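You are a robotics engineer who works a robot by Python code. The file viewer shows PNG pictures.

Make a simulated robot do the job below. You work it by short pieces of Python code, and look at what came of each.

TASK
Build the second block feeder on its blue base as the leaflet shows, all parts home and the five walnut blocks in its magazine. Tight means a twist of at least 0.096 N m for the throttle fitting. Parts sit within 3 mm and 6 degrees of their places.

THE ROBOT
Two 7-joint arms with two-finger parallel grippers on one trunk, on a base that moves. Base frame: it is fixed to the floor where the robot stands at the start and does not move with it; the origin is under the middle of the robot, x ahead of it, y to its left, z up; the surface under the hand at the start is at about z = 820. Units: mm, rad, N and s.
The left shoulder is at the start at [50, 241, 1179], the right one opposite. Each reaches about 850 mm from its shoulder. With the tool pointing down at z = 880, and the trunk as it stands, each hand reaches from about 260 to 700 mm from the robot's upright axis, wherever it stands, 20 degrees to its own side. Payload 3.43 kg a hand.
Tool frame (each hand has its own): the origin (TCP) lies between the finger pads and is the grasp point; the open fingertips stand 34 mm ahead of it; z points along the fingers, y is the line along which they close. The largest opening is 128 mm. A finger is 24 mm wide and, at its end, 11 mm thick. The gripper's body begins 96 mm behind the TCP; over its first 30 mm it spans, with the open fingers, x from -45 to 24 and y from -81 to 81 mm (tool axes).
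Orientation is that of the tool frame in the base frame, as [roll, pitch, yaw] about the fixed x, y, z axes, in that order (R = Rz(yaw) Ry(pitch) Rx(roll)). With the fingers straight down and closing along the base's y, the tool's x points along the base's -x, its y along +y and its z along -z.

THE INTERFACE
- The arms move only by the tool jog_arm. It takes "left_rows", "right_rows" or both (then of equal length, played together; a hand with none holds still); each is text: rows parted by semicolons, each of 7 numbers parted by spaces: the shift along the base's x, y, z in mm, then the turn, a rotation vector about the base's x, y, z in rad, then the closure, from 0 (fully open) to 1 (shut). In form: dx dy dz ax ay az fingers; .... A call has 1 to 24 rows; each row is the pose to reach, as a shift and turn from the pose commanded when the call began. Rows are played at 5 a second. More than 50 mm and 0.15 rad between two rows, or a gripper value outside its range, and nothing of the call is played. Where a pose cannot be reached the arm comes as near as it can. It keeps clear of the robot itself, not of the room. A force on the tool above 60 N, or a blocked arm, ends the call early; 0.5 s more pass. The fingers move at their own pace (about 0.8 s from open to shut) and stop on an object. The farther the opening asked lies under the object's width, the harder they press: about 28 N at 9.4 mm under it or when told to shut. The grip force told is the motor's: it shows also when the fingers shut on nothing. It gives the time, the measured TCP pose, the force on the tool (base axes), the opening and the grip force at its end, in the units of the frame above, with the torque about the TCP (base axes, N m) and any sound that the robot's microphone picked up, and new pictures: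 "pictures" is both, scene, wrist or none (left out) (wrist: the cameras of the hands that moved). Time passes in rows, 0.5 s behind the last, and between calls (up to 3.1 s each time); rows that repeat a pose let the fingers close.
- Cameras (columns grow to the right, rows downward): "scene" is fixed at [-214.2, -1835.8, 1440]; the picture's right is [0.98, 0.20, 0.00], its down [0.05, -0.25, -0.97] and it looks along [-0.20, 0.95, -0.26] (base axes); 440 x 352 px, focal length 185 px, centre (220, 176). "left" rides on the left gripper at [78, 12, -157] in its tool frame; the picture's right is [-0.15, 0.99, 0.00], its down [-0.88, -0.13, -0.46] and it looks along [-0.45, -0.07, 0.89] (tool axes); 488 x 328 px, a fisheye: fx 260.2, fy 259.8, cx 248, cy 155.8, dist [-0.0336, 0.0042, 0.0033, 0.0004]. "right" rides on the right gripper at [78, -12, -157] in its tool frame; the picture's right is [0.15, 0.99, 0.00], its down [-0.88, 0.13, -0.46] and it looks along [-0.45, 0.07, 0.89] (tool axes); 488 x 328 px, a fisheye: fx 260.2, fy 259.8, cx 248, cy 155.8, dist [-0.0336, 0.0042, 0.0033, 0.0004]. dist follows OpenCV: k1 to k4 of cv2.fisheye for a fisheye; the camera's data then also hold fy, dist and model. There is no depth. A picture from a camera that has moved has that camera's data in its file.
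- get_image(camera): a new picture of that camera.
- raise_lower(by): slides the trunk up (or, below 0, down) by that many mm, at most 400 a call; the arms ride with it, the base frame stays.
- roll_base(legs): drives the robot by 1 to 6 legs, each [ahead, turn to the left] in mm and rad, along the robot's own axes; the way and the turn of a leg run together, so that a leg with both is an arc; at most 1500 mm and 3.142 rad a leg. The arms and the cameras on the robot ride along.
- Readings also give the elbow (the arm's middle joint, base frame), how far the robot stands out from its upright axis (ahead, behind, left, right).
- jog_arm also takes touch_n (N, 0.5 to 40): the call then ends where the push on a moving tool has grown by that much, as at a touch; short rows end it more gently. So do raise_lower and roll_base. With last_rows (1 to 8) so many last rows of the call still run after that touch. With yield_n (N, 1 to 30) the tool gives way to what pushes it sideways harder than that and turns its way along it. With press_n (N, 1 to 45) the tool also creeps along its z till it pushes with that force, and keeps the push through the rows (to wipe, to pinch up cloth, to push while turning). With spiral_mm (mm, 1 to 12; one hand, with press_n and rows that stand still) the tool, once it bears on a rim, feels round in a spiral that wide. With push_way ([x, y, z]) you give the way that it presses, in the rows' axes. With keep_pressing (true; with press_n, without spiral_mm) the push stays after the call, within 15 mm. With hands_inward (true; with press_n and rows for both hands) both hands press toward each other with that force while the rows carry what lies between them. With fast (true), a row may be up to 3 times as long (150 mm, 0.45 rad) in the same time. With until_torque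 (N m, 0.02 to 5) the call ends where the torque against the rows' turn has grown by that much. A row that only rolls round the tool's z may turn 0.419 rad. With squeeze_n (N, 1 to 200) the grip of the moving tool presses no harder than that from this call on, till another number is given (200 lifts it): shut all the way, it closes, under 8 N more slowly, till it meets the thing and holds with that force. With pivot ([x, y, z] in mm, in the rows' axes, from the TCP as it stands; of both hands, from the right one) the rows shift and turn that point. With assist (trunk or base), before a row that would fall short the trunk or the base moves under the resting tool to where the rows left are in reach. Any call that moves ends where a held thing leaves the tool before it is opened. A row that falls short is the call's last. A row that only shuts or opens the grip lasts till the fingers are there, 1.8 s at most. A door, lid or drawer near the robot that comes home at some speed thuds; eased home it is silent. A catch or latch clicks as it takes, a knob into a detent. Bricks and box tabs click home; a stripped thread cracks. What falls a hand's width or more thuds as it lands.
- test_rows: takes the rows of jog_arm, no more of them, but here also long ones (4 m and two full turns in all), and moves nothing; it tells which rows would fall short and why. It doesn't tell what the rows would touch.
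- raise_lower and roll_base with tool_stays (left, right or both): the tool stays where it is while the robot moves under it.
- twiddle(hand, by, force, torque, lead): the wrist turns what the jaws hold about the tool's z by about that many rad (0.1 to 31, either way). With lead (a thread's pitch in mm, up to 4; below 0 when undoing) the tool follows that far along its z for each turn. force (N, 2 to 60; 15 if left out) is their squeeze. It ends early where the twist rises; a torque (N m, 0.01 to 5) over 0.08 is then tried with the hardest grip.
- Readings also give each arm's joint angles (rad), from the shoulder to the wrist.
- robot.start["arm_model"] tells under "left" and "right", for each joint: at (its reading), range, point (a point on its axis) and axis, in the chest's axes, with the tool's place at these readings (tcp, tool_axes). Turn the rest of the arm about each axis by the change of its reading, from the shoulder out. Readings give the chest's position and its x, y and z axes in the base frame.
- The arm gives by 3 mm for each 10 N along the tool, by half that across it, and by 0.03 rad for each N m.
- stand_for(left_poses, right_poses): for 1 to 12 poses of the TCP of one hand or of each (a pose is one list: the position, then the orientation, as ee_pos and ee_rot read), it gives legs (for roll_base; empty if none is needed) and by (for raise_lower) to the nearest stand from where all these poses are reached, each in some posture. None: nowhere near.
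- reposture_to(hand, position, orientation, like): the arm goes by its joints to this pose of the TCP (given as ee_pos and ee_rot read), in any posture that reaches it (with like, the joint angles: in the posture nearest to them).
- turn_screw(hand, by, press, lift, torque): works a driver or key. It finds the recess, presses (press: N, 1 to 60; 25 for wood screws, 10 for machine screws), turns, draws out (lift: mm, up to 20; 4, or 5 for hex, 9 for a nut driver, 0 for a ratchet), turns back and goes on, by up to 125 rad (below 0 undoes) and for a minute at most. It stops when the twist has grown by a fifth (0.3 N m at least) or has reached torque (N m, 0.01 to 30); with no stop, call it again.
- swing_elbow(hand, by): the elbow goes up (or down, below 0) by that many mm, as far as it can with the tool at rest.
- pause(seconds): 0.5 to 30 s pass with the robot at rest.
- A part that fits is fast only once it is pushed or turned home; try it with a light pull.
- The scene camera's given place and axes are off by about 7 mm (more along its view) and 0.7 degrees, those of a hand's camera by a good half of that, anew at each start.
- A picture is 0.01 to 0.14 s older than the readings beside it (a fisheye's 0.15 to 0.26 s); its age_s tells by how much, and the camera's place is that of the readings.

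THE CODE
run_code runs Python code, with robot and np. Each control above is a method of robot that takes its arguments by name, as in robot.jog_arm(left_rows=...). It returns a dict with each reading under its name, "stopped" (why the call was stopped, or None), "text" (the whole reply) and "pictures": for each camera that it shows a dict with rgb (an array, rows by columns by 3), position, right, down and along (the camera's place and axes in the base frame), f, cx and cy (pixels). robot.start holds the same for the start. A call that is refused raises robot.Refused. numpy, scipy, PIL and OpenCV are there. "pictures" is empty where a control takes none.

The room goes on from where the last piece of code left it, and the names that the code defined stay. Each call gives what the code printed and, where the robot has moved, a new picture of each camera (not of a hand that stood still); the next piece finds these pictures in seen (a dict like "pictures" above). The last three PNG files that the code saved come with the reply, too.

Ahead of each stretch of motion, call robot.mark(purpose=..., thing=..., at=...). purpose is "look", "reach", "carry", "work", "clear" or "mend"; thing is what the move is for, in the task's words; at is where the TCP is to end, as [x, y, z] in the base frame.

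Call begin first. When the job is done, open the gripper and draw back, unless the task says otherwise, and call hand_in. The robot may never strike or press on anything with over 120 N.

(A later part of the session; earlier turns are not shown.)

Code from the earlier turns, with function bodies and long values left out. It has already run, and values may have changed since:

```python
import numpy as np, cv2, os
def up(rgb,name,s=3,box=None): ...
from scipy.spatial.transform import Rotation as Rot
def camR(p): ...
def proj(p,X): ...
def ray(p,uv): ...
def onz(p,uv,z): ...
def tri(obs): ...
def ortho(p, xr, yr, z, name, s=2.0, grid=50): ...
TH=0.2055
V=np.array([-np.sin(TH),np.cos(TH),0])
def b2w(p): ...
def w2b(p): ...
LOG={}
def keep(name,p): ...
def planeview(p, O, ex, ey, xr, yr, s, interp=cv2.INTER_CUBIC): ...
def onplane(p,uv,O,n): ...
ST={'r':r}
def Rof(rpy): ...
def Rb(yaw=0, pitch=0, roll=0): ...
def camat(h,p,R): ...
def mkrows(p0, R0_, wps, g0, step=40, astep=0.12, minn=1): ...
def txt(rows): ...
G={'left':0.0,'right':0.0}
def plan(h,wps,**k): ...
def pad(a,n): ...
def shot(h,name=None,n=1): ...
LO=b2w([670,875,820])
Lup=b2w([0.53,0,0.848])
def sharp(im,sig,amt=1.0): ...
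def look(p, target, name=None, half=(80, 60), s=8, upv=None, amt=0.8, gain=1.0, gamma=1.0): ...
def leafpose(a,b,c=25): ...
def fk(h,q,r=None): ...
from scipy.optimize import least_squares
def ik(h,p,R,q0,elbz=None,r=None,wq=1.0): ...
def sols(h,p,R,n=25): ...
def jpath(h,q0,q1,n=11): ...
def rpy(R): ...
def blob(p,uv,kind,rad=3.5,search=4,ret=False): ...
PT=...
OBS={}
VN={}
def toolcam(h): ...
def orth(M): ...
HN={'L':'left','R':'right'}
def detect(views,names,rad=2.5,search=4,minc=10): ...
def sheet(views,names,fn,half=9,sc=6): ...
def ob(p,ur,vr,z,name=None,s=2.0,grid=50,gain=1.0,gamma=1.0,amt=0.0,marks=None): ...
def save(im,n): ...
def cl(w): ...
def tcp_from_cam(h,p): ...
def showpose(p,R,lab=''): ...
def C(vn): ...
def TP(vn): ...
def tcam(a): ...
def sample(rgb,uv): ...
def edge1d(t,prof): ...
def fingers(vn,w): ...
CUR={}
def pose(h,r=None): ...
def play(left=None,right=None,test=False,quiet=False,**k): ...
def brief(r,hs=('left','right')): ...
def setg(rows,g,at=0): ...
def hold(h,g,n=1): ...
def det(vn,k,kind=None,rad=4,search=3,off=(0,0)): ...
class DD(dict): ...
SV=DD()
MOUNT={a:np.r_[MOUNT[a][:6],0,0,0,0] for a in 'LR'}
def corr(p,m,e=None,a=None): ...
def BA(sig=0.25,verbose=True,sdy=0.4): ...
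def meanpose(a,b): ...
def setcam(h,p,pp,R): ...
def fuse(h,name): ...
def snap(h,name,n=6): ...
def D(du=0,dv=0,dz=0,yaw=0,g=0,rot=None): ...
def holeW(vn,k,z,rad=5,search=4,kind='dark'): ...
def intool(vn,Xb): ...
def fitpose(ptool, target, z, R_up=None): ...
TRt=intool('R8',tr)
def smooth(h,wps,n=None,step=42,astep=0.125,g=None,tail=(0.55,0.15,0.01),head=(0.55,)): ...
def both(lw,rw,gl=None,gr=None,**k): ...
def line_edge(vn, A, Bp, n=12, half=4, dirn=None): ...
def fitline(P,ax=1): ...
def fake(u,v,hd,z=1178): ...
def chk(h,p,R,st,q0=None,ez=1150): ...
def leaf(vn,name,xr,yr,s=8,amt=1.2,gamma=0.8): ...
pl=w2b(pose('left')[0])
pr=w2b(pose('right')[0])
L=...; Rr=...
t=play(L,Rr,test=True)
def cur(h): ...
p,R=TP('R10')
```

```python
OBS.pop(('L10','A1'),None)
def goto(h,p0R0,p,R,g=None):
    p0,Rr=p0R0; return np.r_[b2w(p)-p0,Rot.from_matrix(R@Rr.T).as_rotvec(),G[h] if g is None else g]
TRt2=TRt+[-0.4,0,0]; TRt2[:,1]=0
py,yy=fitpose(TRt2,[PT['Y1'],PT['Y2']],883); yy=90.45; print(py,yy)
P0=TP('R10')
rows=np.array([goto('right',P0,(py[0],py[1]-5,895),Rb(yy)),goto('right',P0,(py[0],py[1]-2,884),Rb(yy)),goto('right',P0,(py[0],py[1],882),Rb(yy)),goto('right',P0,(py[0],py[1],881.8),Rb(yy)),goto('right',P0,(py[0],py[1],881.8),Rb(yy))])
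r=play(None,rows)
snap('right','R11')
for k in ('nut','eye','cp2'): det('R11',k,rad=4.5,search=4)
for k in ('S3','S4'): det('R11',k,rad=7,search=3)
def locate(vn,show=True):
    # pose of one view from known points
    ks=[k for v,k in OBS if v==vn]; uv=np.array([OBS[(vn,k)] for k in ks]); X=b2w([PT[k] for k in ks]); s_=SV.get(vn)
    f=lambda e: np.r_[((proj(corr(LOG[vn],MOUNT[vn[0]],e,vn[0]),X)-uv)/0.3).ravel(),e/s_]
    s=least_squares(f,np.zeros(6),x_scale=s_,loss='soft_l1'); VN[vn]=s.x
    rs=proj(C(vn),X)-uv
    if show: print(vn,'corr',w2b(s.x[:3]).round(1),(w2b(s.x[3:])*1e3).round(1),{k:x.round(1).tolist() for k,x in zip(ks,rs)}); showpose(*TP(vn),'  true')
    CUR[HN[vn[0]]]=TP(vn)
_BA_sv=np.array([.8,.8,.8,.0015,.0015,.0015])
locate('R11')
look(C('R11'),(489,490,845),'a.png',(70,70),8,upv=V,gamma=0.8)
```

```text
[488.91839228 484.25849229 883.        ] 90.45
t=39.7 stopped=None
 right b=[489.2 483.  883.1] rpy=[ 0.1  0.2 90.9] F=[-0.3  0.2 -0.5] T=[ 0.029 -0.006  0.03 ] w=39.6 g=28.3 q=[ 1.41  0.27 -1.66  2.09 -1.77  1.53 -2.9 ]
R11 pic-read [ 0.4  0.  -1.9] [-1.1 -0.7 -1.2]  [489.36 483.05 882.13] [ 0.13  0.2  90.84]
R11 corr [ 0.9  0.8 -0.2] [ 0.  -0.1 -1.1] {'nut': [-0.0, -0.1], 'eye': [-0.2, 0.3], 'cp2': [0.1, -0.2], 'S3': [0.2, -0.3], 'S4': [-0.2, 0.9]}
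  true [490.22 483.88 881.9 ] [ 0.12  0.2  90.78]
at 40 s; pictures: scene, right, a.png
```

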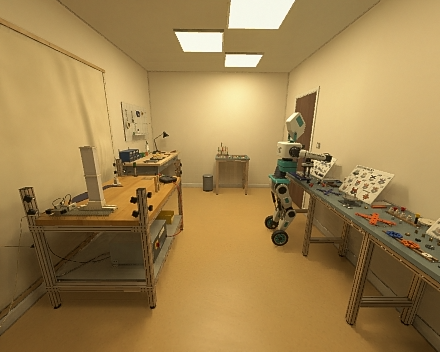

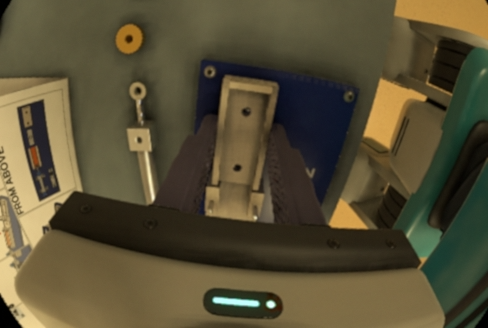

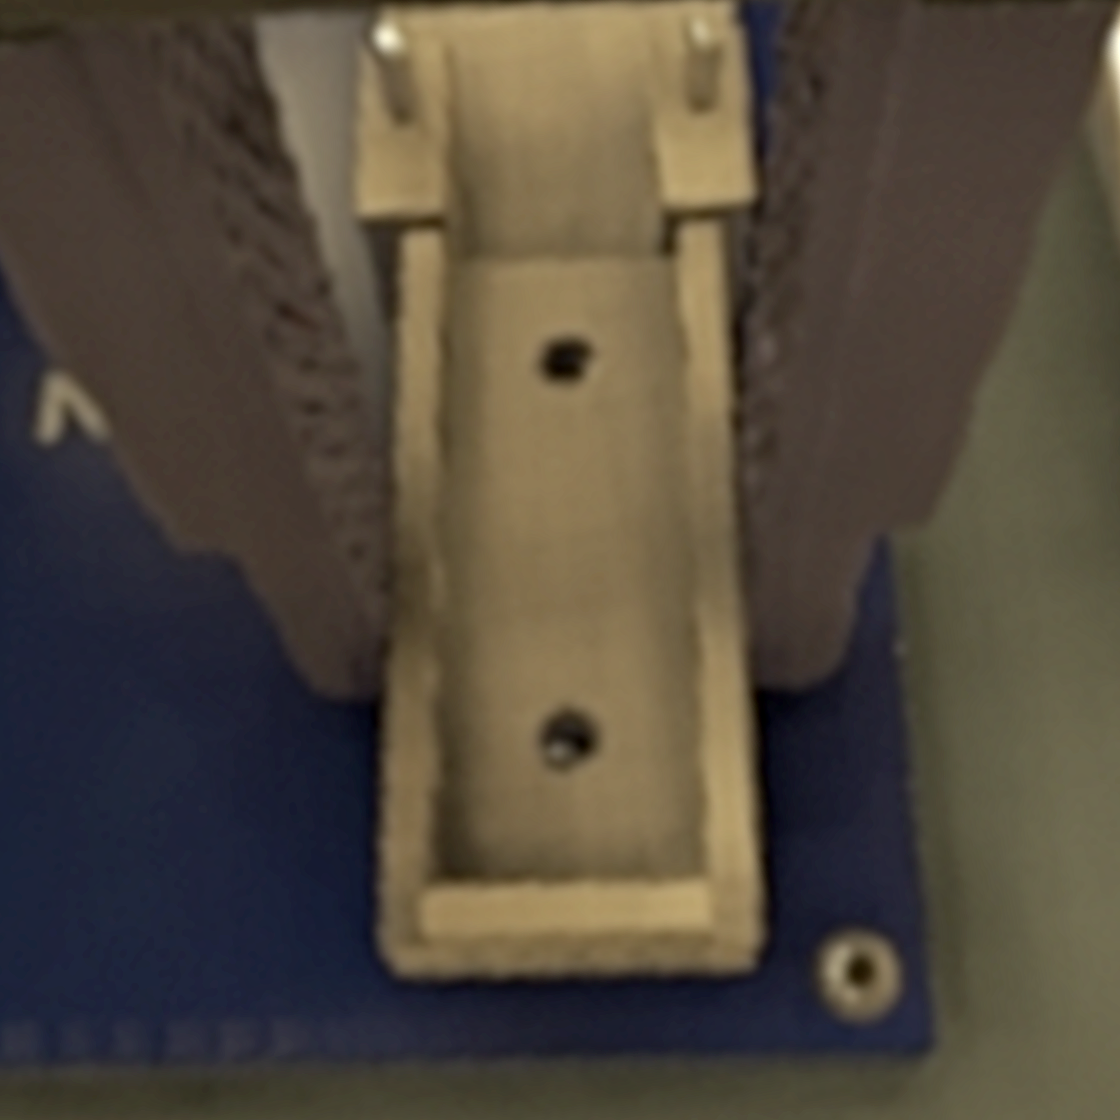

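```python
def seat(h,p,R,zs,touch=14,**k):
    P0=pose(h); rows=np.array([goto(h,P0,(p[0],p[1],z),R) for z in zs])
    return play(**{h:rows},touch_n=touch,**k)
robot.mark(purpose='work',thing='tray',at=b2w((py[0],py[1],873)).round().tolist())
r=seat('right',py,Rb(yy),[881,877,873,869,866])
```

```text
t=41.3 stopped=stopped in row 5 (right hand): the force on the tool changed by as much as was asked; the commanded pose now lies on the row's line, as far along as the tool got
 right b=[489.1 484.6 873.1] rpy=[-0.2 -0.2 90.4] F=[-0.7 -0.1  0.7] T=[0.012 0.008 0.01 ] w=39.6 g=28.1 q=[ 1.4   0.26 -1.68  2.08 -1.8   1.52 -2.89]
  > heard: snap
  > stopped in row 5 (right hand): the force on the tool changed by as much as was asked; the commanded pose now lies on the row's line, as far along as the tool got
at 41 s; pictures: scene, right
```

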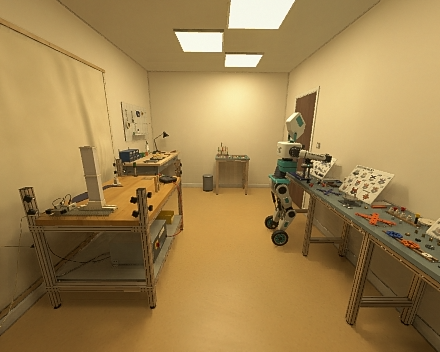

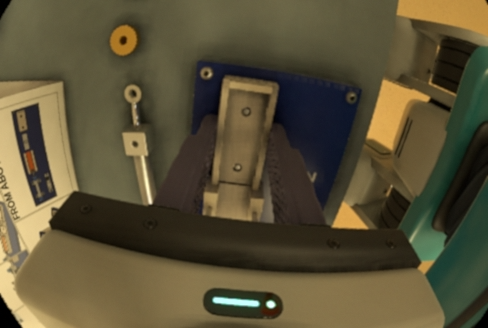

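```python
SV['R4']=np.array([1.5,1.5,2,.003,.003,.004])
save(np.hstack([ob(v,(760,900),(150,290),915,s=3.7,grid=10,gamma=0.8,amt=0.8) for v in ('R3','R4','L2')]),'a.png')
save(np.hstack([ob(v,(740,900),(140,290),820,s=3.4,grid=10,gamma=0.8,amt=0.8) for v in ('R3','R4','L2')]),'b.png')
save(np.hstack([ob(v,(725,805),(145,225),826,s=6.4,grid=10,gain=2.5,gamma=0.8,amt=0.8) for v in ('R3','R5','R8')]),'c.png')
```

```text
at 41 s; pictures: a.png, b.png, c.png
```

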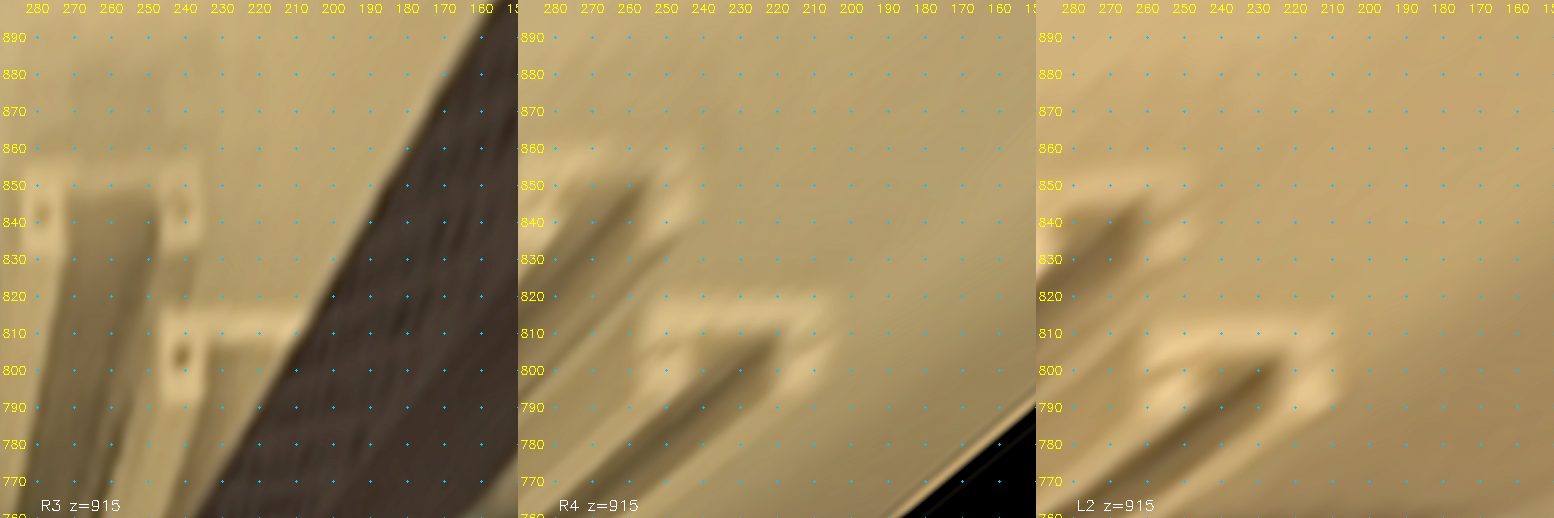

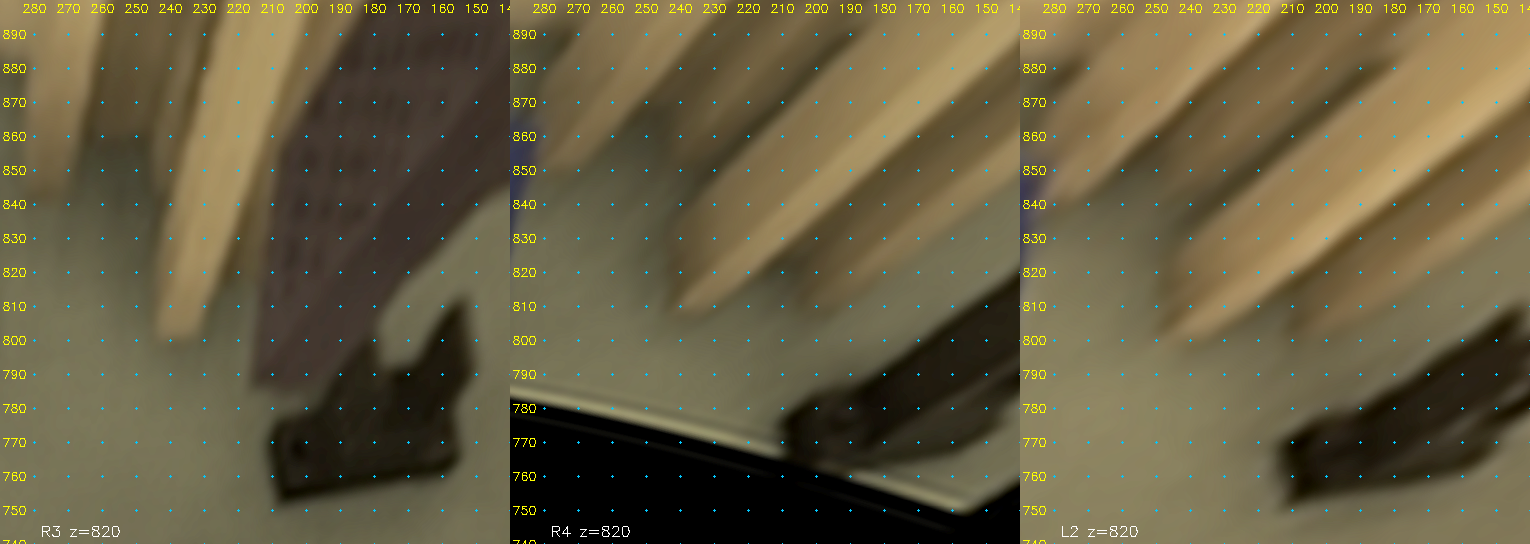

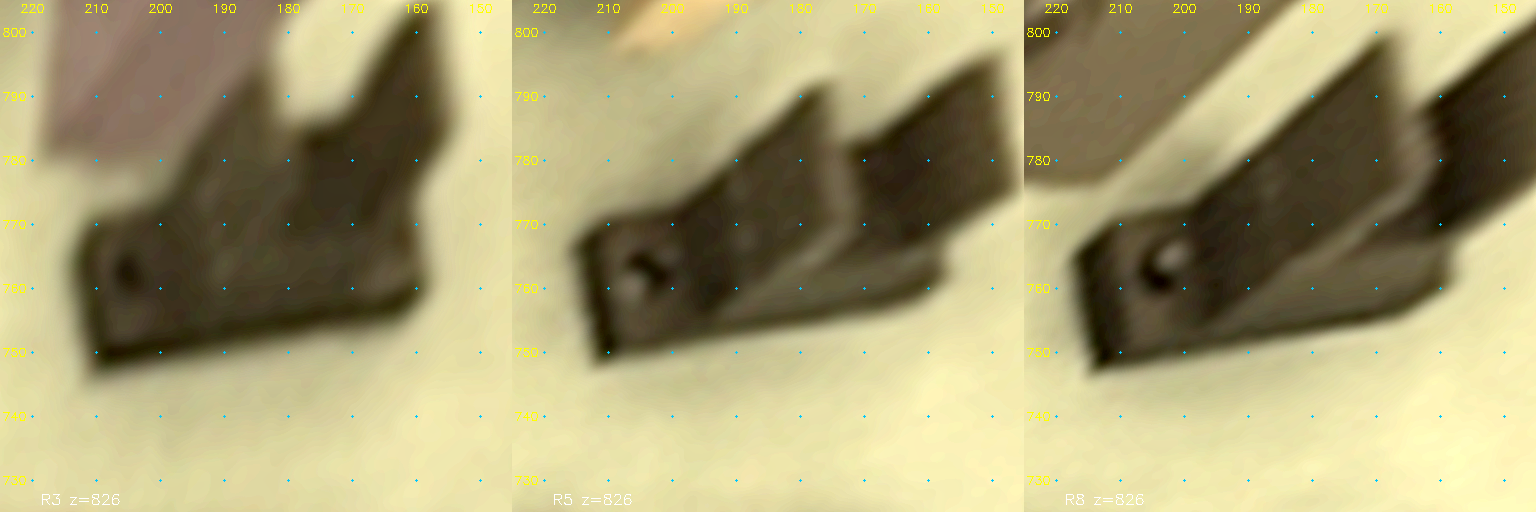

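```python
def toolview(vn,plane,val,ar,br,s=6,grid=10,gain=1.0,gamma=0.7,amt=0.5):
    c=tcam(vn[0]); c['rgb']=LOG[vn]['rgb']
    if plane=='x': O=[val,0,0]; ex=[0,1,0]; ey=[0,0,1]      # columns y, rows z
    if plane=='z': O=[0,0,val]; ex=[0,1,0]; ey=[-1,0,0]     # columns y, rows -x
    if plane=='y': O=[0,val,0]; ex=[1,0,0]; ey=[0,0,1]
    im=planeview(c,O,ex,ey,ar,br,s,cv2.INTER_LANCZOS4); im=np.clip(255*(im/255.*gain)**gamma,0,255).astype(np.uint8)
    if amt: im=sharp(im,s*0.75,amt)
    for b in np.arange(np.ceil(br[0]/grid)*grid,br[1],grid):
        r_=int((b-br[0])*s); cv2.putText(im,str(int(-b if plane=='z' else b)),(2,r_+4),0,0.4,(255,255,0),1)
        for a in np.arange(np.ceil(ar[0]/grid)*grid,ar[1],grid): cv2.drawMarker(im,(int((a-ar[0])*s),r_),(0,200,255),0,3,1)
    for a in np.arange(np.ceil(ar[0]/grid)*grid,ar[1],grid): cv2.putText(im,str(int(a)),(int((a-ar[0])*s)-10,12),0,0.4,(255,255,0),1)
    return im
save(np.hstack([toolview('L4','x',12,(20,100),(-100,45),7),toolview('R5','x',12,(15,95),(-100,45),7)]),'a.png')
```

```text
at 41 s; pictures: a.png
```

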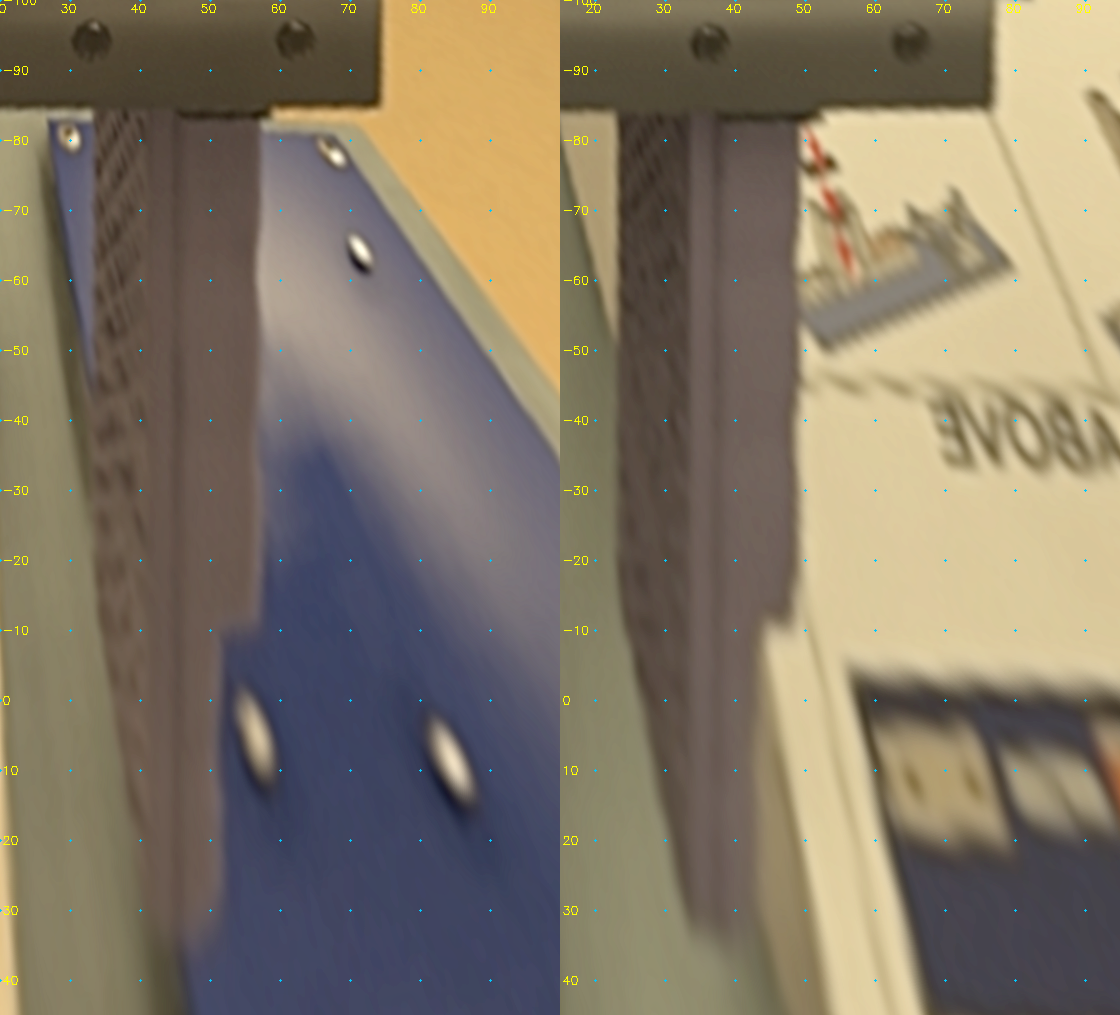

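```python
robot.mark(purpose='clear',thing='tray',at=b2w((489,485,935)).round().tolist())
r=play(None,hold('right',cl(60),1))
pr=w2b(pose('right')[0]); pl=w2b(pose('left')[0])
Rr=smooth('right',[((pr[0],pr[1],930),None,None),((620,330,960),Rb(5),None),((766,179,960),Rb(-80),None)],astep=0.25,step=44)
Rr=setg(Rr,cl(28),3)
L=smooth('left',[((450,450,965),Rb(36),None),((447,324,925),Rb(34),None)],n=len(Rr)-2,step=44,g=cl(36))
L=np.vstack([hold('left',G['left'],max(0,len(Rr)-len(L))),L]); print(len(L),len(Rr))
t=play(L,Rr,test=True)
if 'every row' in t['text']:
    robot.mark(purpose='reach',thing='cylinder clips',at=b2w((447,324,860)).round().tolist())
    try:
        r=play(L,Rr); snap('right','R12'); snap('left','L12')
    except robot.Refused as ex: print(ex)
```

```text
t=42.1 stopped=None
 right b=[486.1 484.8 873.5] rpy=[-0.1 -0.2 90.4] F=[-0.4 -0.2  0.6] T=[ 0.022  0.006 -0.02 ] w=59.5 g=0.1 q=[ 1.4   0.26 -1.68  2.09 -1.8   1.52 -2.88]
16 16
16 rows: left hand would fall short: row 14, 15, 16 (row 14: the arm would meet the robot's body; short by 6.0 mm and 0.0 rad; no clear posture reaches the last pose from here; with assist the robot looks for a place from which the rows are in reach)
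at 42 s; pictures: scene, right
```

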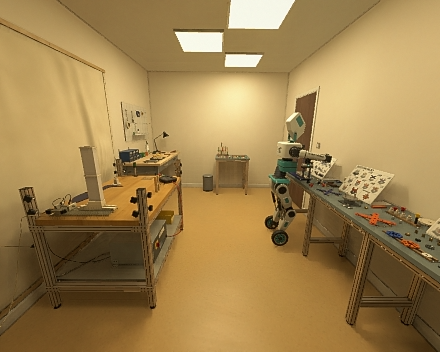

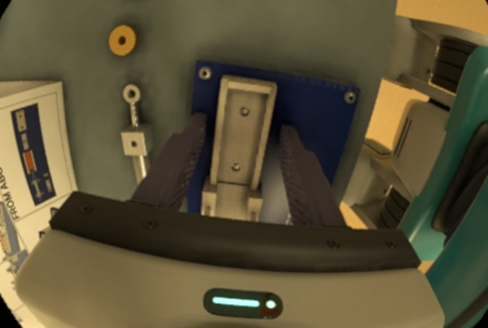

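```python
print(ST['r']['robot x, y, heading'],w2b(ST['r']['chest position']))
Rr0=smooth('right',[((pr[0],pr[1],930),None,None),((620,330,960),Rb(5),None),((766,179,960),Rb(-80),None)],astep=0.25,step=44,g=cl(28))
for yw in (34,214):
    L=smooth('left',[((470,480,965),Rb(47+(yw-47)*0.6),None),((447,324,925),Rb(yw),None),((447,324,858),Rb(yw),None)],n=20,astep=0.3,step=44,g=cl(36))
    t=play(L,Rr0,test=True)
    chk('left',(447,324,858),Rb(yw),(201,496,-0.5),[1.4,0,-1.5,1.6,-1.6,1.5,0 if yw<100 else 2.5])
L=smooth('left',[((470,480,965),Rb(34),None),((447,324,925),Rb(34,-15),None),((447,324,858),Rb(34,-15),None)],n=20,astep=0.3,step=44,g=cl(36))
t=play(L,Rr0,test=True)
```

```text
[96.1, 526.6, 0.197] [ 198.14452934  496.31011021 1184.3       ]
20 rows: left hand would fall short: row 16, 17, 18, 19, 20 (row 16: the arm would meet the robot's body; short by 17.0 mm and 0.0 rad; no clear posture reaches the last pose from here; with assist the robot looks for a place from which the rows are in reach)
left (201, 496, -0.5) (447, 324, 858) [ 1.49 -0.36 -1.78  1.55 -1.65  1.39 -0.61] err 0.0 0.000 elb [ 534.  606. 1150.]
20 rows: left hand would fall short: row 16, 17, 18, 19, 20 (row 16: the arm would meet the robot's body; short by 15.0 mm and 0.07 rad; no clear posture reaches the last pose from here; with assist the robot looks for a place from which the rows are in reach)
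left (201, 496, -0.5) (447, 324, 858) [ 1.49 -0.36 -1.78  1.55 -1.65  1.39  2.53] err 0.0 0.000 elb [ 534.  606. 1150.]
20 rows: every row is in reach
at 42 s; pictures: scene
```

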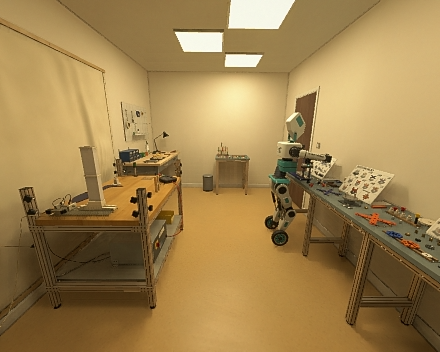

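```python
def ax(yaw): return np.array([np.cos(np.radians(yaw)),np.sin(np.radians(yaw)),0])
c1=np.array([447,324.5,840.]); R1=Rb(34,-15); tz1=w2b(R1[:,2])
hov1=c1-tz1*75
Rr=setg(smooth('right',[((pr[0],pr[1],930),None,None),((620,330,960),Rb(5),None),((766,179,960),Rb(-80),None)],astep=0.25,step=44),cl(28),3)
L=smooth('left',[((480,480,965),Rb(36,-10),None),(hov1,R1,None)],n=len(Rr)-1,step=44,g=cl(36))
L=np.vstack([hold('left',G['left'],max(0,len(Rr)-len(L))),L]); print(len(L),len(Rr))
t=play(L,Rr,test=True)
if 'every row' in t['text']:
    robot.mark(purpose='reach',thing='cylinder clips',at=b2w((452,328,862)).round().tolist())
    try:
        r=play(L,Rr); snap('right','R12'); snap('left','L12')
        save(np.hstack([ob('L12',(405,490),(280,365),826,s=8,grid=10,gain=2.5,gamma=0.8,amt=0.5),ob('R12',(740,825),(150,235),826,s=8,grid=10,gain=2.0,gamma=0.8,amt=0.5)]),'a.png')
    except robot.Refused as ex: print(ex)
```

```text
16 16
16 rows: every row is in reach
row 3 steps farther than a row can; nothing moved
at 42 s; pictures: scene
```

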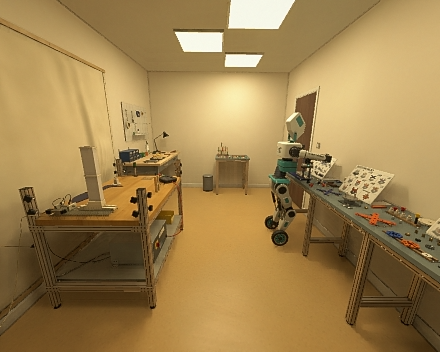

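```python
KS=8
Rr=setg(smooth('right',[((pr[0],pr[1],908),None,None),((pr[0]+5,pr[1]-12,935),Rb(75),None),((620,330,960),Rb(5),None),((766,179,960),Rb(-80),None)],astep=0.147,step=46,tail=(0.45,0.05),head=(0.7,)),cl(28),5)
L=smooth('left',[((480,480,965),Rb(36,-10),None),(hov1,R1,None)],n=len(Rr)-5,step=44,g=cl(36))
L=np.vstack([hold('left',G['left'],max(0,len(Rr)-len(L))),L]); print(len(L),len(Rr))
t=play(L,Rr,test=True)
if 'every row' in t['text']:
    try:
        r=play(L,Rr); snap('right','R12'); snap('left','L12')
        save(np.hstack([ob('L12',(405,490),(280,365),826,s=8,grid=10,gain=2.5,gamma=0.8,amt=0.5),ob('R12',(740,825),(150,235),826,s=8,grid=10,gain=2.0,gamma=0.8,amt=0.5)]),'a.png')
    except robot.Refused as ex: print(ex)
```

```text
23 23
23 rows: every row is in reach
t=47.2 stopped=None
 left b=[461.5 336.8 912.9] rpy=[ -0.  -14.9  34.3] F=[-0.1  0.6  1. ] T=[ 0.015 -0.024 -0.02 ] w=35.6 g=0.1 q=[ 1.26 -0.16 -1.46  1.61 -1.68  1.56 -0.8 ]
 right b=[768.1 179.9 959.9] rpy=[  0.   -0.1 -80.1] F=[-0.3 -0.  -0.3] T=[0.031 0.004 0.   ] w=27.7 g=0.1 q=[ 1.51  0.72 -1.44  1.2  -1.65  1.65 -1.28]
R12 pic-read [-0.6 -2.  -0.2] [1.7 1.7 0. ]  [767.74 178.87 959.78] [ -0.    -0.11 -80.1 ]
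L12 pic-read [ 3.2 -0.7 -0.2] [-1.9 -0.8 -1.1]  [463.12 336.47 912.82] [ -0.09 -14.91  34.22]
at 47 s; pictures: scene, right, left, a.png
```

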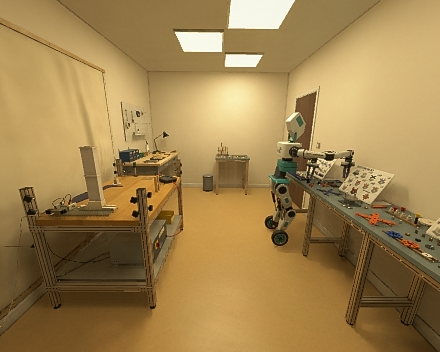

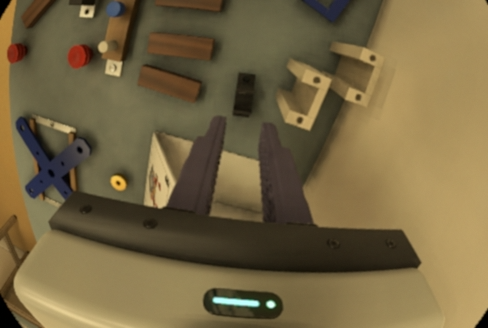

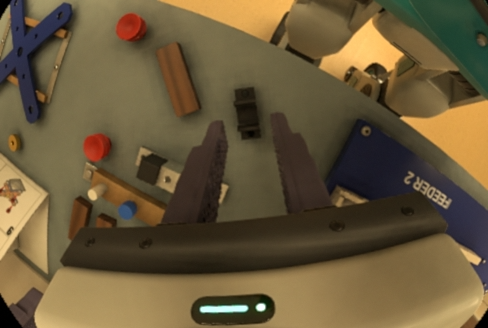

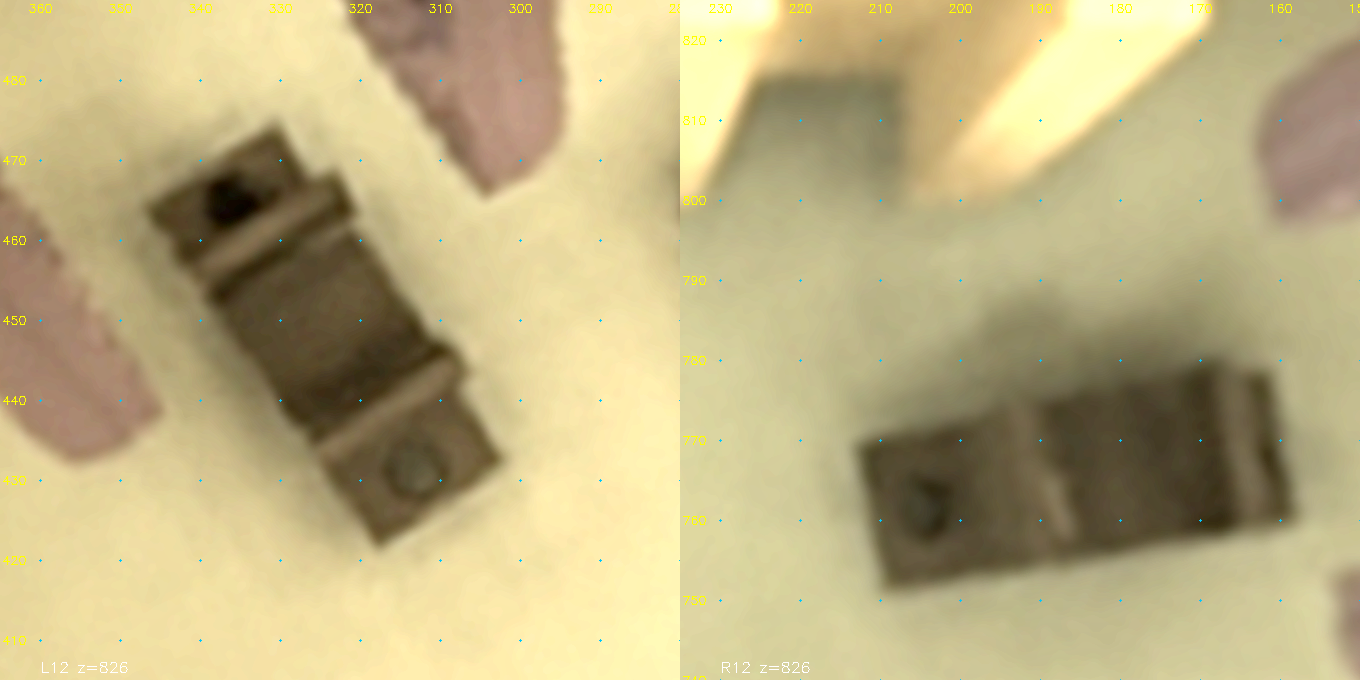

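```python
c1=np.array([448.2,324.1,840.]); R1=Rb(34,-15); tz1=w2b(R1[:,2]); g1=c1-tz1*(861.5-840)/(-tz1[2])
c2=np.array([764.9,185.35,860.]); g2=c2+3*ax(-80.5); R2_=Rb(-80.5)
L,Rr=both([(g1,R1,None)],[((g2[0],g2[1],925),R2_,None),(g2,R2_,None)],step=32)
r=play(L,Rr)
snap('right','R13',3); snap('left','L13',3)
save(np.hstack([toolview('L13','z',30,(-35,35),(-50,40),8,gain=2),toolview('R13','z',34,(-35,35),(-50,40),8,gain=2)]),'a.png')
```

```text
t=48.8 stopped=None
 left b=[452.  326.3 861.7] rpy=[ -0.1 -15.   33.8] F=[0.1 0.7 1. ] T=[-0.01  -0.049  0.   ] w=35.6 g=0.1 q=[ 1.19 -0.18 -1.55  1.55 -1.76  1.47 -0.83]
 right b=[765.4 183.5 861.7] rpy=[ -0.   -0.  -80.5] F=[ 0.2  0.3 -0.1] T=[-0.016 -0.027 -0.01 ] w=27.7 g=0.0 q=[ 1.36  0.7  -1.51  1.16 -1.69  1.44 -1.28]
R13 pic-read [-0.7 -1.4 -2.6] [1.5 0.8 1.9]  [765.12 182.77 860.38] [ -0.05  -0.05 -80.45]
L13 pic-read [ 0.1 -1.6 -1. ] [-1.4  0.7  2.5]  [452.06 325.51 861.19] [ -0.11 -14.99  33.82]
at 49 s; pictures: scene, right, left, a.png
```

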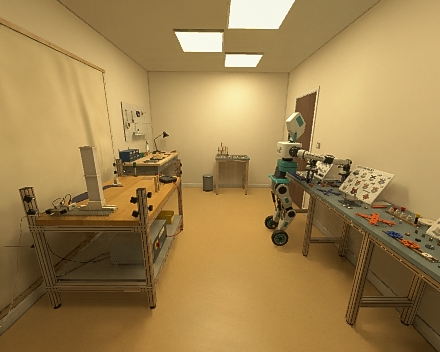

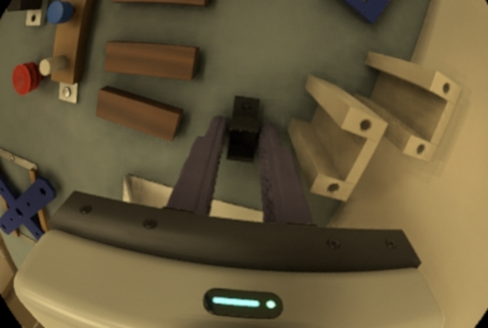

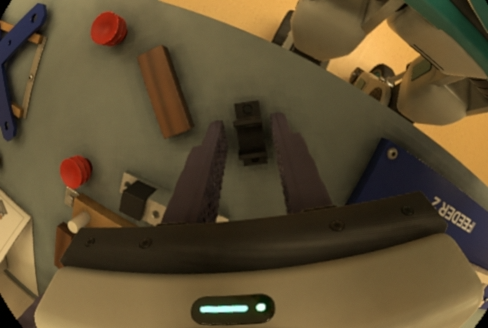

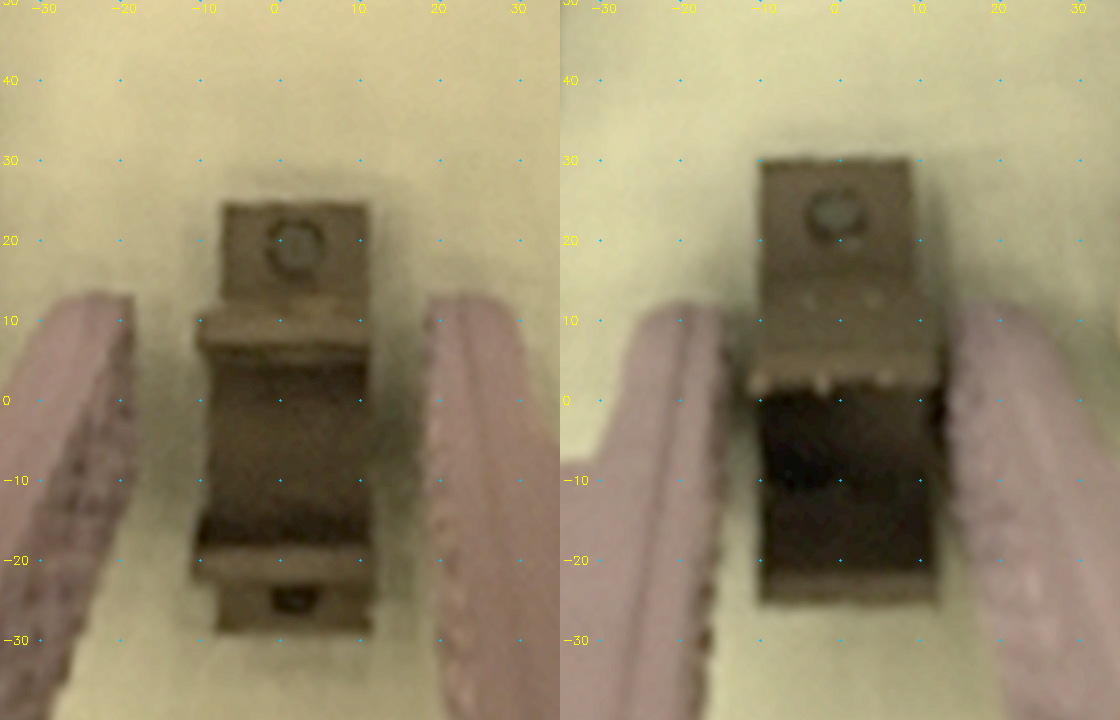

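```python
ty=w2b(R1[:,1])*1.3
r=play(np.array([D(*ty,g=1),D(*ty,g=1)]),hold('right',1,2))
snap('right','R14'); snap('left','L14')
def localview(vn,cen,yaw,z,hx=35,hy=25,s=10,gain=2.0,gamma=0.7,amt=0.5,marks=None,cam=None):
    # plane z, picture up = yaw direction; grid relative to cen
    a=b2w(ax(yaw)); b=b2w(ax(yaw+90)); c=C(vn) if cam is None else cam
    im=planeview(c,b2w([cen[0],cen[1],z]),-b,-a,(-hy,hy),(-hx,hx),s,cv2.INTER_LANCZOS4); im=np.clip(255*(im/255.*gain)**gamma,0,255).astype(np.uint8)
    if amt: im=sharp(im,s*0.8,amt)
    for x in np.arange(-(hx//10)*10,hx,10):
        cv2.putText(im,str(int(x)),(2,int((hx-x)*s)+4),0,0.4,(0,0,255),1)
        for y in np.arange(-(hy//10)*10,hy,10): cv2.drawMarker(im,(int((hy-y)*s),int((hx-x)*s)),(0,200,255),0,3,1)
    for y in np.arange(-(hy//10)*10,hy,10): cv2.putText(im,str(int(y)),(int((hy-y)*s)-8,12),0,0.4,(0,0,255),1)
    if marks is not None:
        for m in marks: cv2.drawMarker(im,(int((hy-m[1])*s),int((hx-m[0])*s)),(255,0,0),0,9,1)
    return im
save(np.hstack([localview('L14',w2b(TP('L14')[0]),33.8,826,38,22,12),localview('R14',w2b(TP('R14')[0]),-80.45,826,38,22,12)]),'a.png')
```

```text
t=49.4 stopped=None
 left b=[449.8 327.8 861.4] rpy=[ -0.1 -15.   33.8] F=[0.2 0.3 0.6] T=[0.   0.   0.03] w=19.7 g=27.6 q=[ 1.19 -0.18 -1.56  1.56 -1.76  1.47 -0.83]
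 right b=[765.4 183.4 861.7] rpy=[ -0.   -0.  -80.5] F=[-0.2 -0.5 -0.1] T=[ 0.004  0.02  -0.03 ] w=19.7 g=27.7 q=[ 1.36  0.7  -1.51  1.16 -1.69  1.44 -1.28]
R14 pic-read [-0.7 -1.3 -2.5] [1.4 0.8 1.6]  [765.1  182.71 860.44] [ -0.05  -0.04 -80.46]
L14 pic-read [ 2.2 -0.4  0.2] [-1.5  1.9 -0. ]  [450.84 327.63 861.51] [ -0.1  -15.02  33.75]
at 49 s; pictures: scene, right, left, a.png
```

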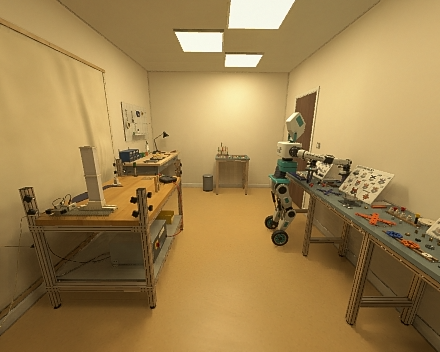

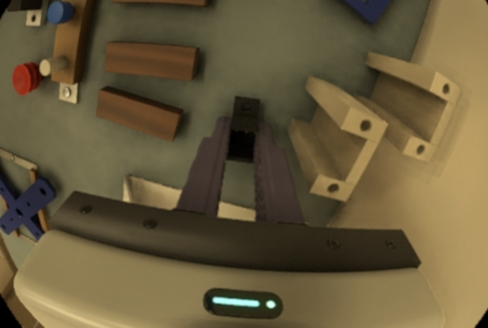

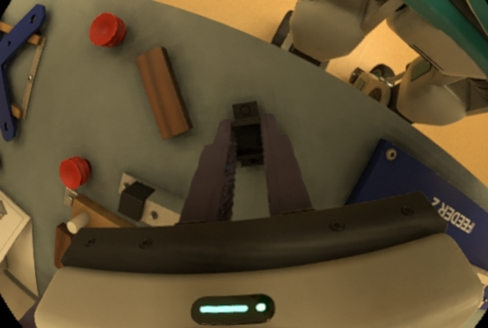

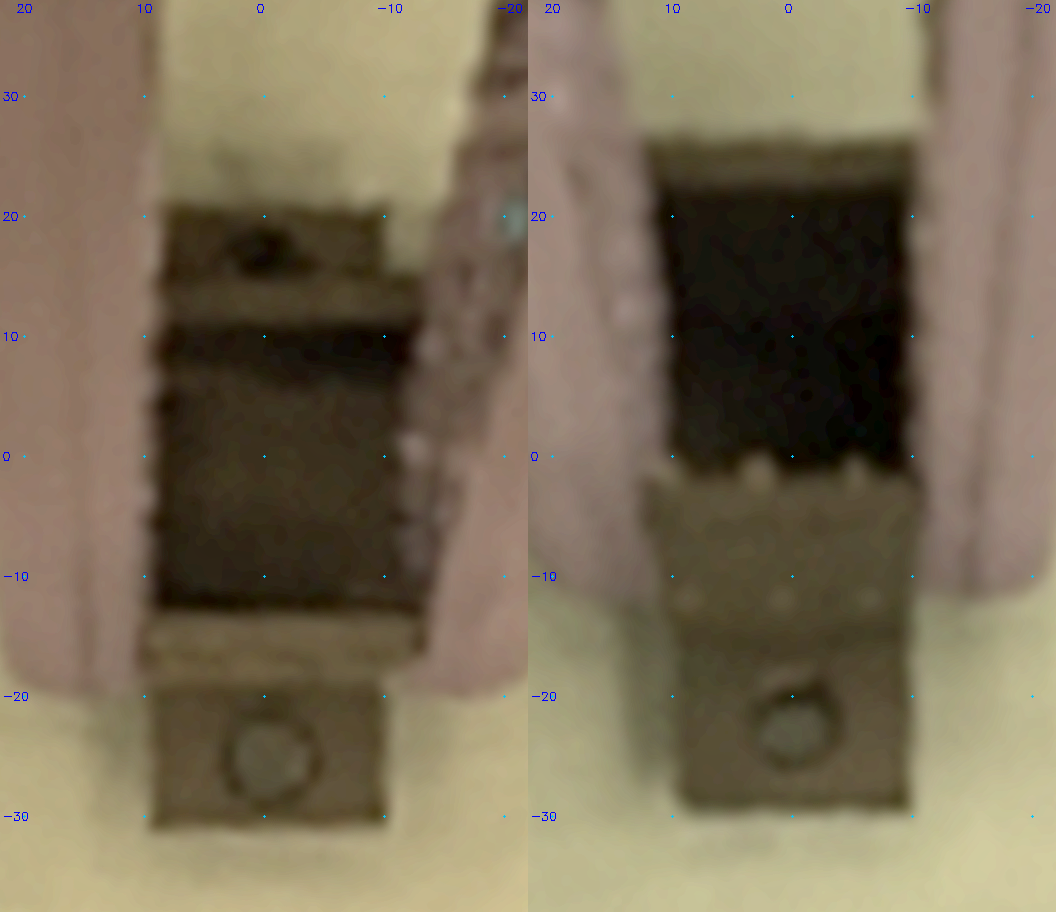

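```python
KS=14
pl=w2b(pose('left')[0]); pr=w2b(pose('right')[0])
Ac=(PT['A1']+PT['A2'])/2; Bc=(PT['B1']+PT['B2'])/2
pA=Ac+5.1*ax(.5)+0.5*ax(90.5); pB=Bc+2.3*ax(.5)+0.4*ax(90.5); RA=Rb(0.5,-15); RB=Rb(0.5); print(pA,pB)
L,Rr=both([((pl[0],pl[1],930),None,None),((pA[0],pA[1],930),RA,None),((pA[0],pA[1],886),None,None)],
          [((pr[0]-2,pr[1],915),None,None),((740,200,945),Rb(-72),None),((620,400,945),RB,None)],step=45)
t=play(L,Rr,test=True)
if 'every row' in t['text']:
    robot.mark(purpose='carry',thing='cylinder clips',at=b2w((pA[0],pA[1],877)).round().tolist())
    r=play(L,Rr); snap('left','L15'); snap('right','R15')
    for k in ('V1','V2','B1','B2'): det('L15',k,'bright',rad=4.5,search=4)
    for k in ('S1','S2'): det('L15',k,'dark',rad=3,search=3)
    sheet(['L15'],['V1','V2','B1','B2','S1','S2','A2'],'b.png',half=12,sc=8)
```

```text
[491.31847572 862.83718153 841.34373622] [489.08824805 789.66393264 841.36854094]
17 rows: every row is in reach
t=53.1 stopped=None
 left b=[491.7 863.3 886.9] rpy=[  0.3 -15.1   0.6] F=[-0.  -0.6 -0.8] T=[-0.037  0.018  0.   ] w=19.5 g=28.4 q=[ 1.1   1.42 -1.32  2.11 -1.57  1.63 -2.43]
 right b=[620.3 400.6 944.1] rpy=[0.  0.2 0.5] F=[ 0.7 -0.6  0.4] T=[-0.012 -0.008 -0.01 ] w=19.8 g=28.4 q=[ 1.5   0.52 -1.5   1.84 -1.63  1.62 -1.84]
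L15 pic-read [ 0.8 -2.5  0.1] [-0.7  3.7  0.7]  [492.12 862.1  886.95] [  0.3  -15.23   0.59]
R15 pic-read [-0.2 -0.1 -1.1] [-2.1  1.9 -0.5]  [620.16 400.51 943.57] [-0.03  0.18  0.45]
at 53 s; pictures: scene, right, left, b.png
```

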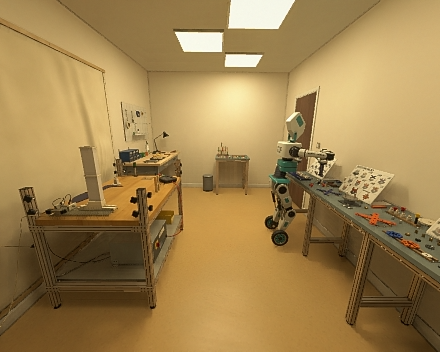

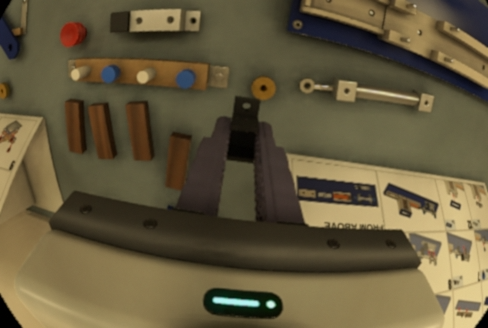

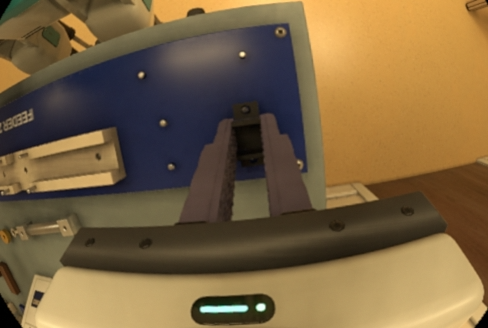

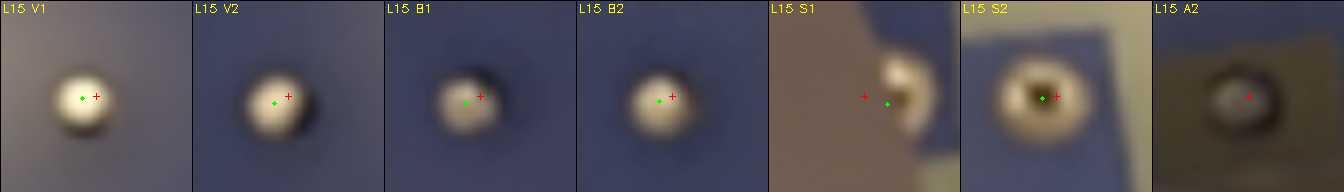

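```python
OBS.pop(('L15','S1'),None); locate('L15')
robot.mark(purpose='work',thing='first cylinder clip',at=b2w((pA[0],pA[1],877)).round().tolist())
r=seat('left',pA,RA,[885,881,877,873,870])
```

```text
L15 corr [-0.3  1.5 -0.7] [ 0.2  0.1 -0.5] {'V1': [-0.1, 0.2], 'V2': [-0.0, -0.2], 'B1': [0.2, -0.1], 'B2': [-0.1, 0.0], 'S2': [0.1, 0.0]}
  true [491.85 863.58 886.28] [  0.31 -15.24   0.57]
t=54.8 stopped=stopped in row 5 (left hand): the force on the tool changed by as much as was asked; the commanded pose now lies on the row's line, as far along as the tool got
 left b=[491.5 863.3 878.6] rpy=[ -0.  -14.9   0.6] F=[-0.8  0.5  0.9] T=[0.018 0.037 0.   ] w=19.5 g=28.3 q=[ 1.08  1.42 -1.32  2.11 -1.59  1.6  -2.44]
  > heard: snap
  > stopped in row 5 (left hand): the force on the tool changed by as much as was asked; the commanded pose now lies on the row's line, as far along as the tool got
at 55 s; pictures: scene, left
```

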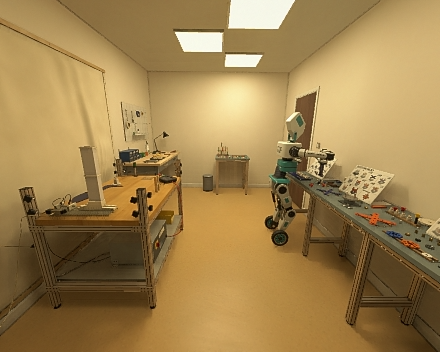

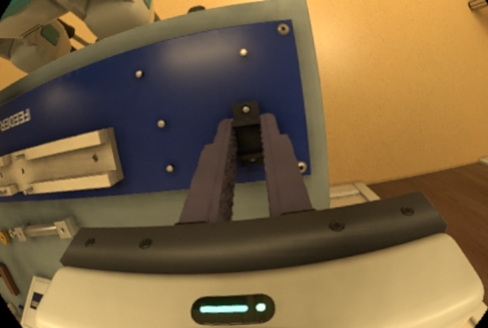

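```python
snap('left','L16',3)
for k in ('V1','V2','B1','B2'): det('L16',k,'bright',rad=4.5,search=4)
locate('L16')
for st in ((160,482,38),(150,480,42)): chk('right',(pB[0],pB[1],876),RB,st,[1.5,0,-1.5,1.4,-1.6,1.5,-1.2])
robot.mark(purpose='clear',thing='first cylinder clip',at=b2w((490,880,1000)).round().tolist())
r=play(hold('left',cl(44),1))
pl=w2b(pose('left')[0])
r=play(smooth('left',[((pl[0]+6,pl[1],925),None,None),((490,880,1000),Rb(0,0),None)],tail=(0.4,)))
def roll(legs,**k):
    r=robot.roll_base(legs=legs,**k); ST['r']=r; CUR.clear(); brief(r); print('stand',stand()); return r
def stand():
    r=ST['r']; x,y,h=r['robot x, y, heading']; return np.r_[w2b([x,y,0])[:2],np.degrees(h-TH)].round(1)
def simlegs(st,legs):
    u,v,h=st[0],st[1],np.radians(st[2])
    for d,a in legs:
        for i in range(50): u+=d/50*np.cos(h+a/100); v+=d/50*np.sin(h+a/100); h+=a/50
        print('  ->',round(u),round(v),round(np.degrees(h),1))
    return u,v,np.degrees(h)
simlegs(stand(),[[-45,0.70]])
robot.mark(purpose='carry',thing='second cylinder clip',at=b2w((pB[0],pB[1],876)).round().tolist())
r=roll([[-45,0.70]])
```

```text
L16 pic-read [ 0.2 -1.5 -2.1] [-0.1  2.9 -0.7]  [491.59 862.5  877.57] [ -0.04 -14.98   0.56]
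L16 corr [ 0.1 -0.2  0.2] [-0.2  0.1 -0.4] {'V1': [0.1, 0.4], 'V2': [-0.3, -0.1], 'B1': [0.1, 0.0], 'B2': [-0.1, -0.3]}
  true [491.73 862.32 877.73] [ -0.05 -14.99   0.53]
right (160, 482, 38) (np.float64(489.0882480485073), np.float64(789.663932636632), 876) [ 1.49  0.08 -1.68  1.4  -1.63  1.45 -1.15] err 0.0 0.000 elb [ 594.  510. 1150.]
right (150, 480, 42) (np.float64(489.0882480485073), np.float64(789.663932636632), 876) [ 1.49  0.18 -1.67  1.46 -1.64  1.45 -1.13] err 0.0 0.000 elb [ 601.  513. 1150.]
t=55.4 stopped=None
 left b=[490.9 862.8 876.9] rpy=[ -0.  -14.9   0.6] F=[0.9 0.2 0.2] T=[ 0.008 -0.012  0.02 ] w=44.4 g=0.0 q=[ 1.08  1.42 -1.33  2.11 -1.59  1.6  -2.44]
t=56.7 stopped=None
 left b=[ 488.2  880.5 1002.1] rpy=[0.  0.2 0.1] F=[-0.4  0.1  0.6] T=[ 0.008 -0.012 -0.01 ] w=44.4 g=0.0 q=[ 1.27  1.68 -1.09  2.31 -1.42  1.68 -2.48]
  -> 160 481 39.6
t=59.0 stopped=None
 left b=[ 132.5  963.3 1001.5] rpy=[-0.   0.1 40.1] F=[-0.8 -1.1  0.9] T=[ 0.    0.   -0.04] w=44.4 g=0.1 q=[ 1.27  1.68 -1.09  2.31 -1.42  1.68 -2.48]
 right b=[541.7 680.  943.1] rpy=[-0.   0.1 40.4] F=[-0.2 -0.5 -0.3] T=[0.012 0.008 0.01 ] w=19.8 g=28.0 q=[ 1.5   0.52 -1.5   1.84 -1.63  1.62 -1.84]
stand [155.5 480.6  39.4]
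at 59 s; pictures: scene, right, left
```

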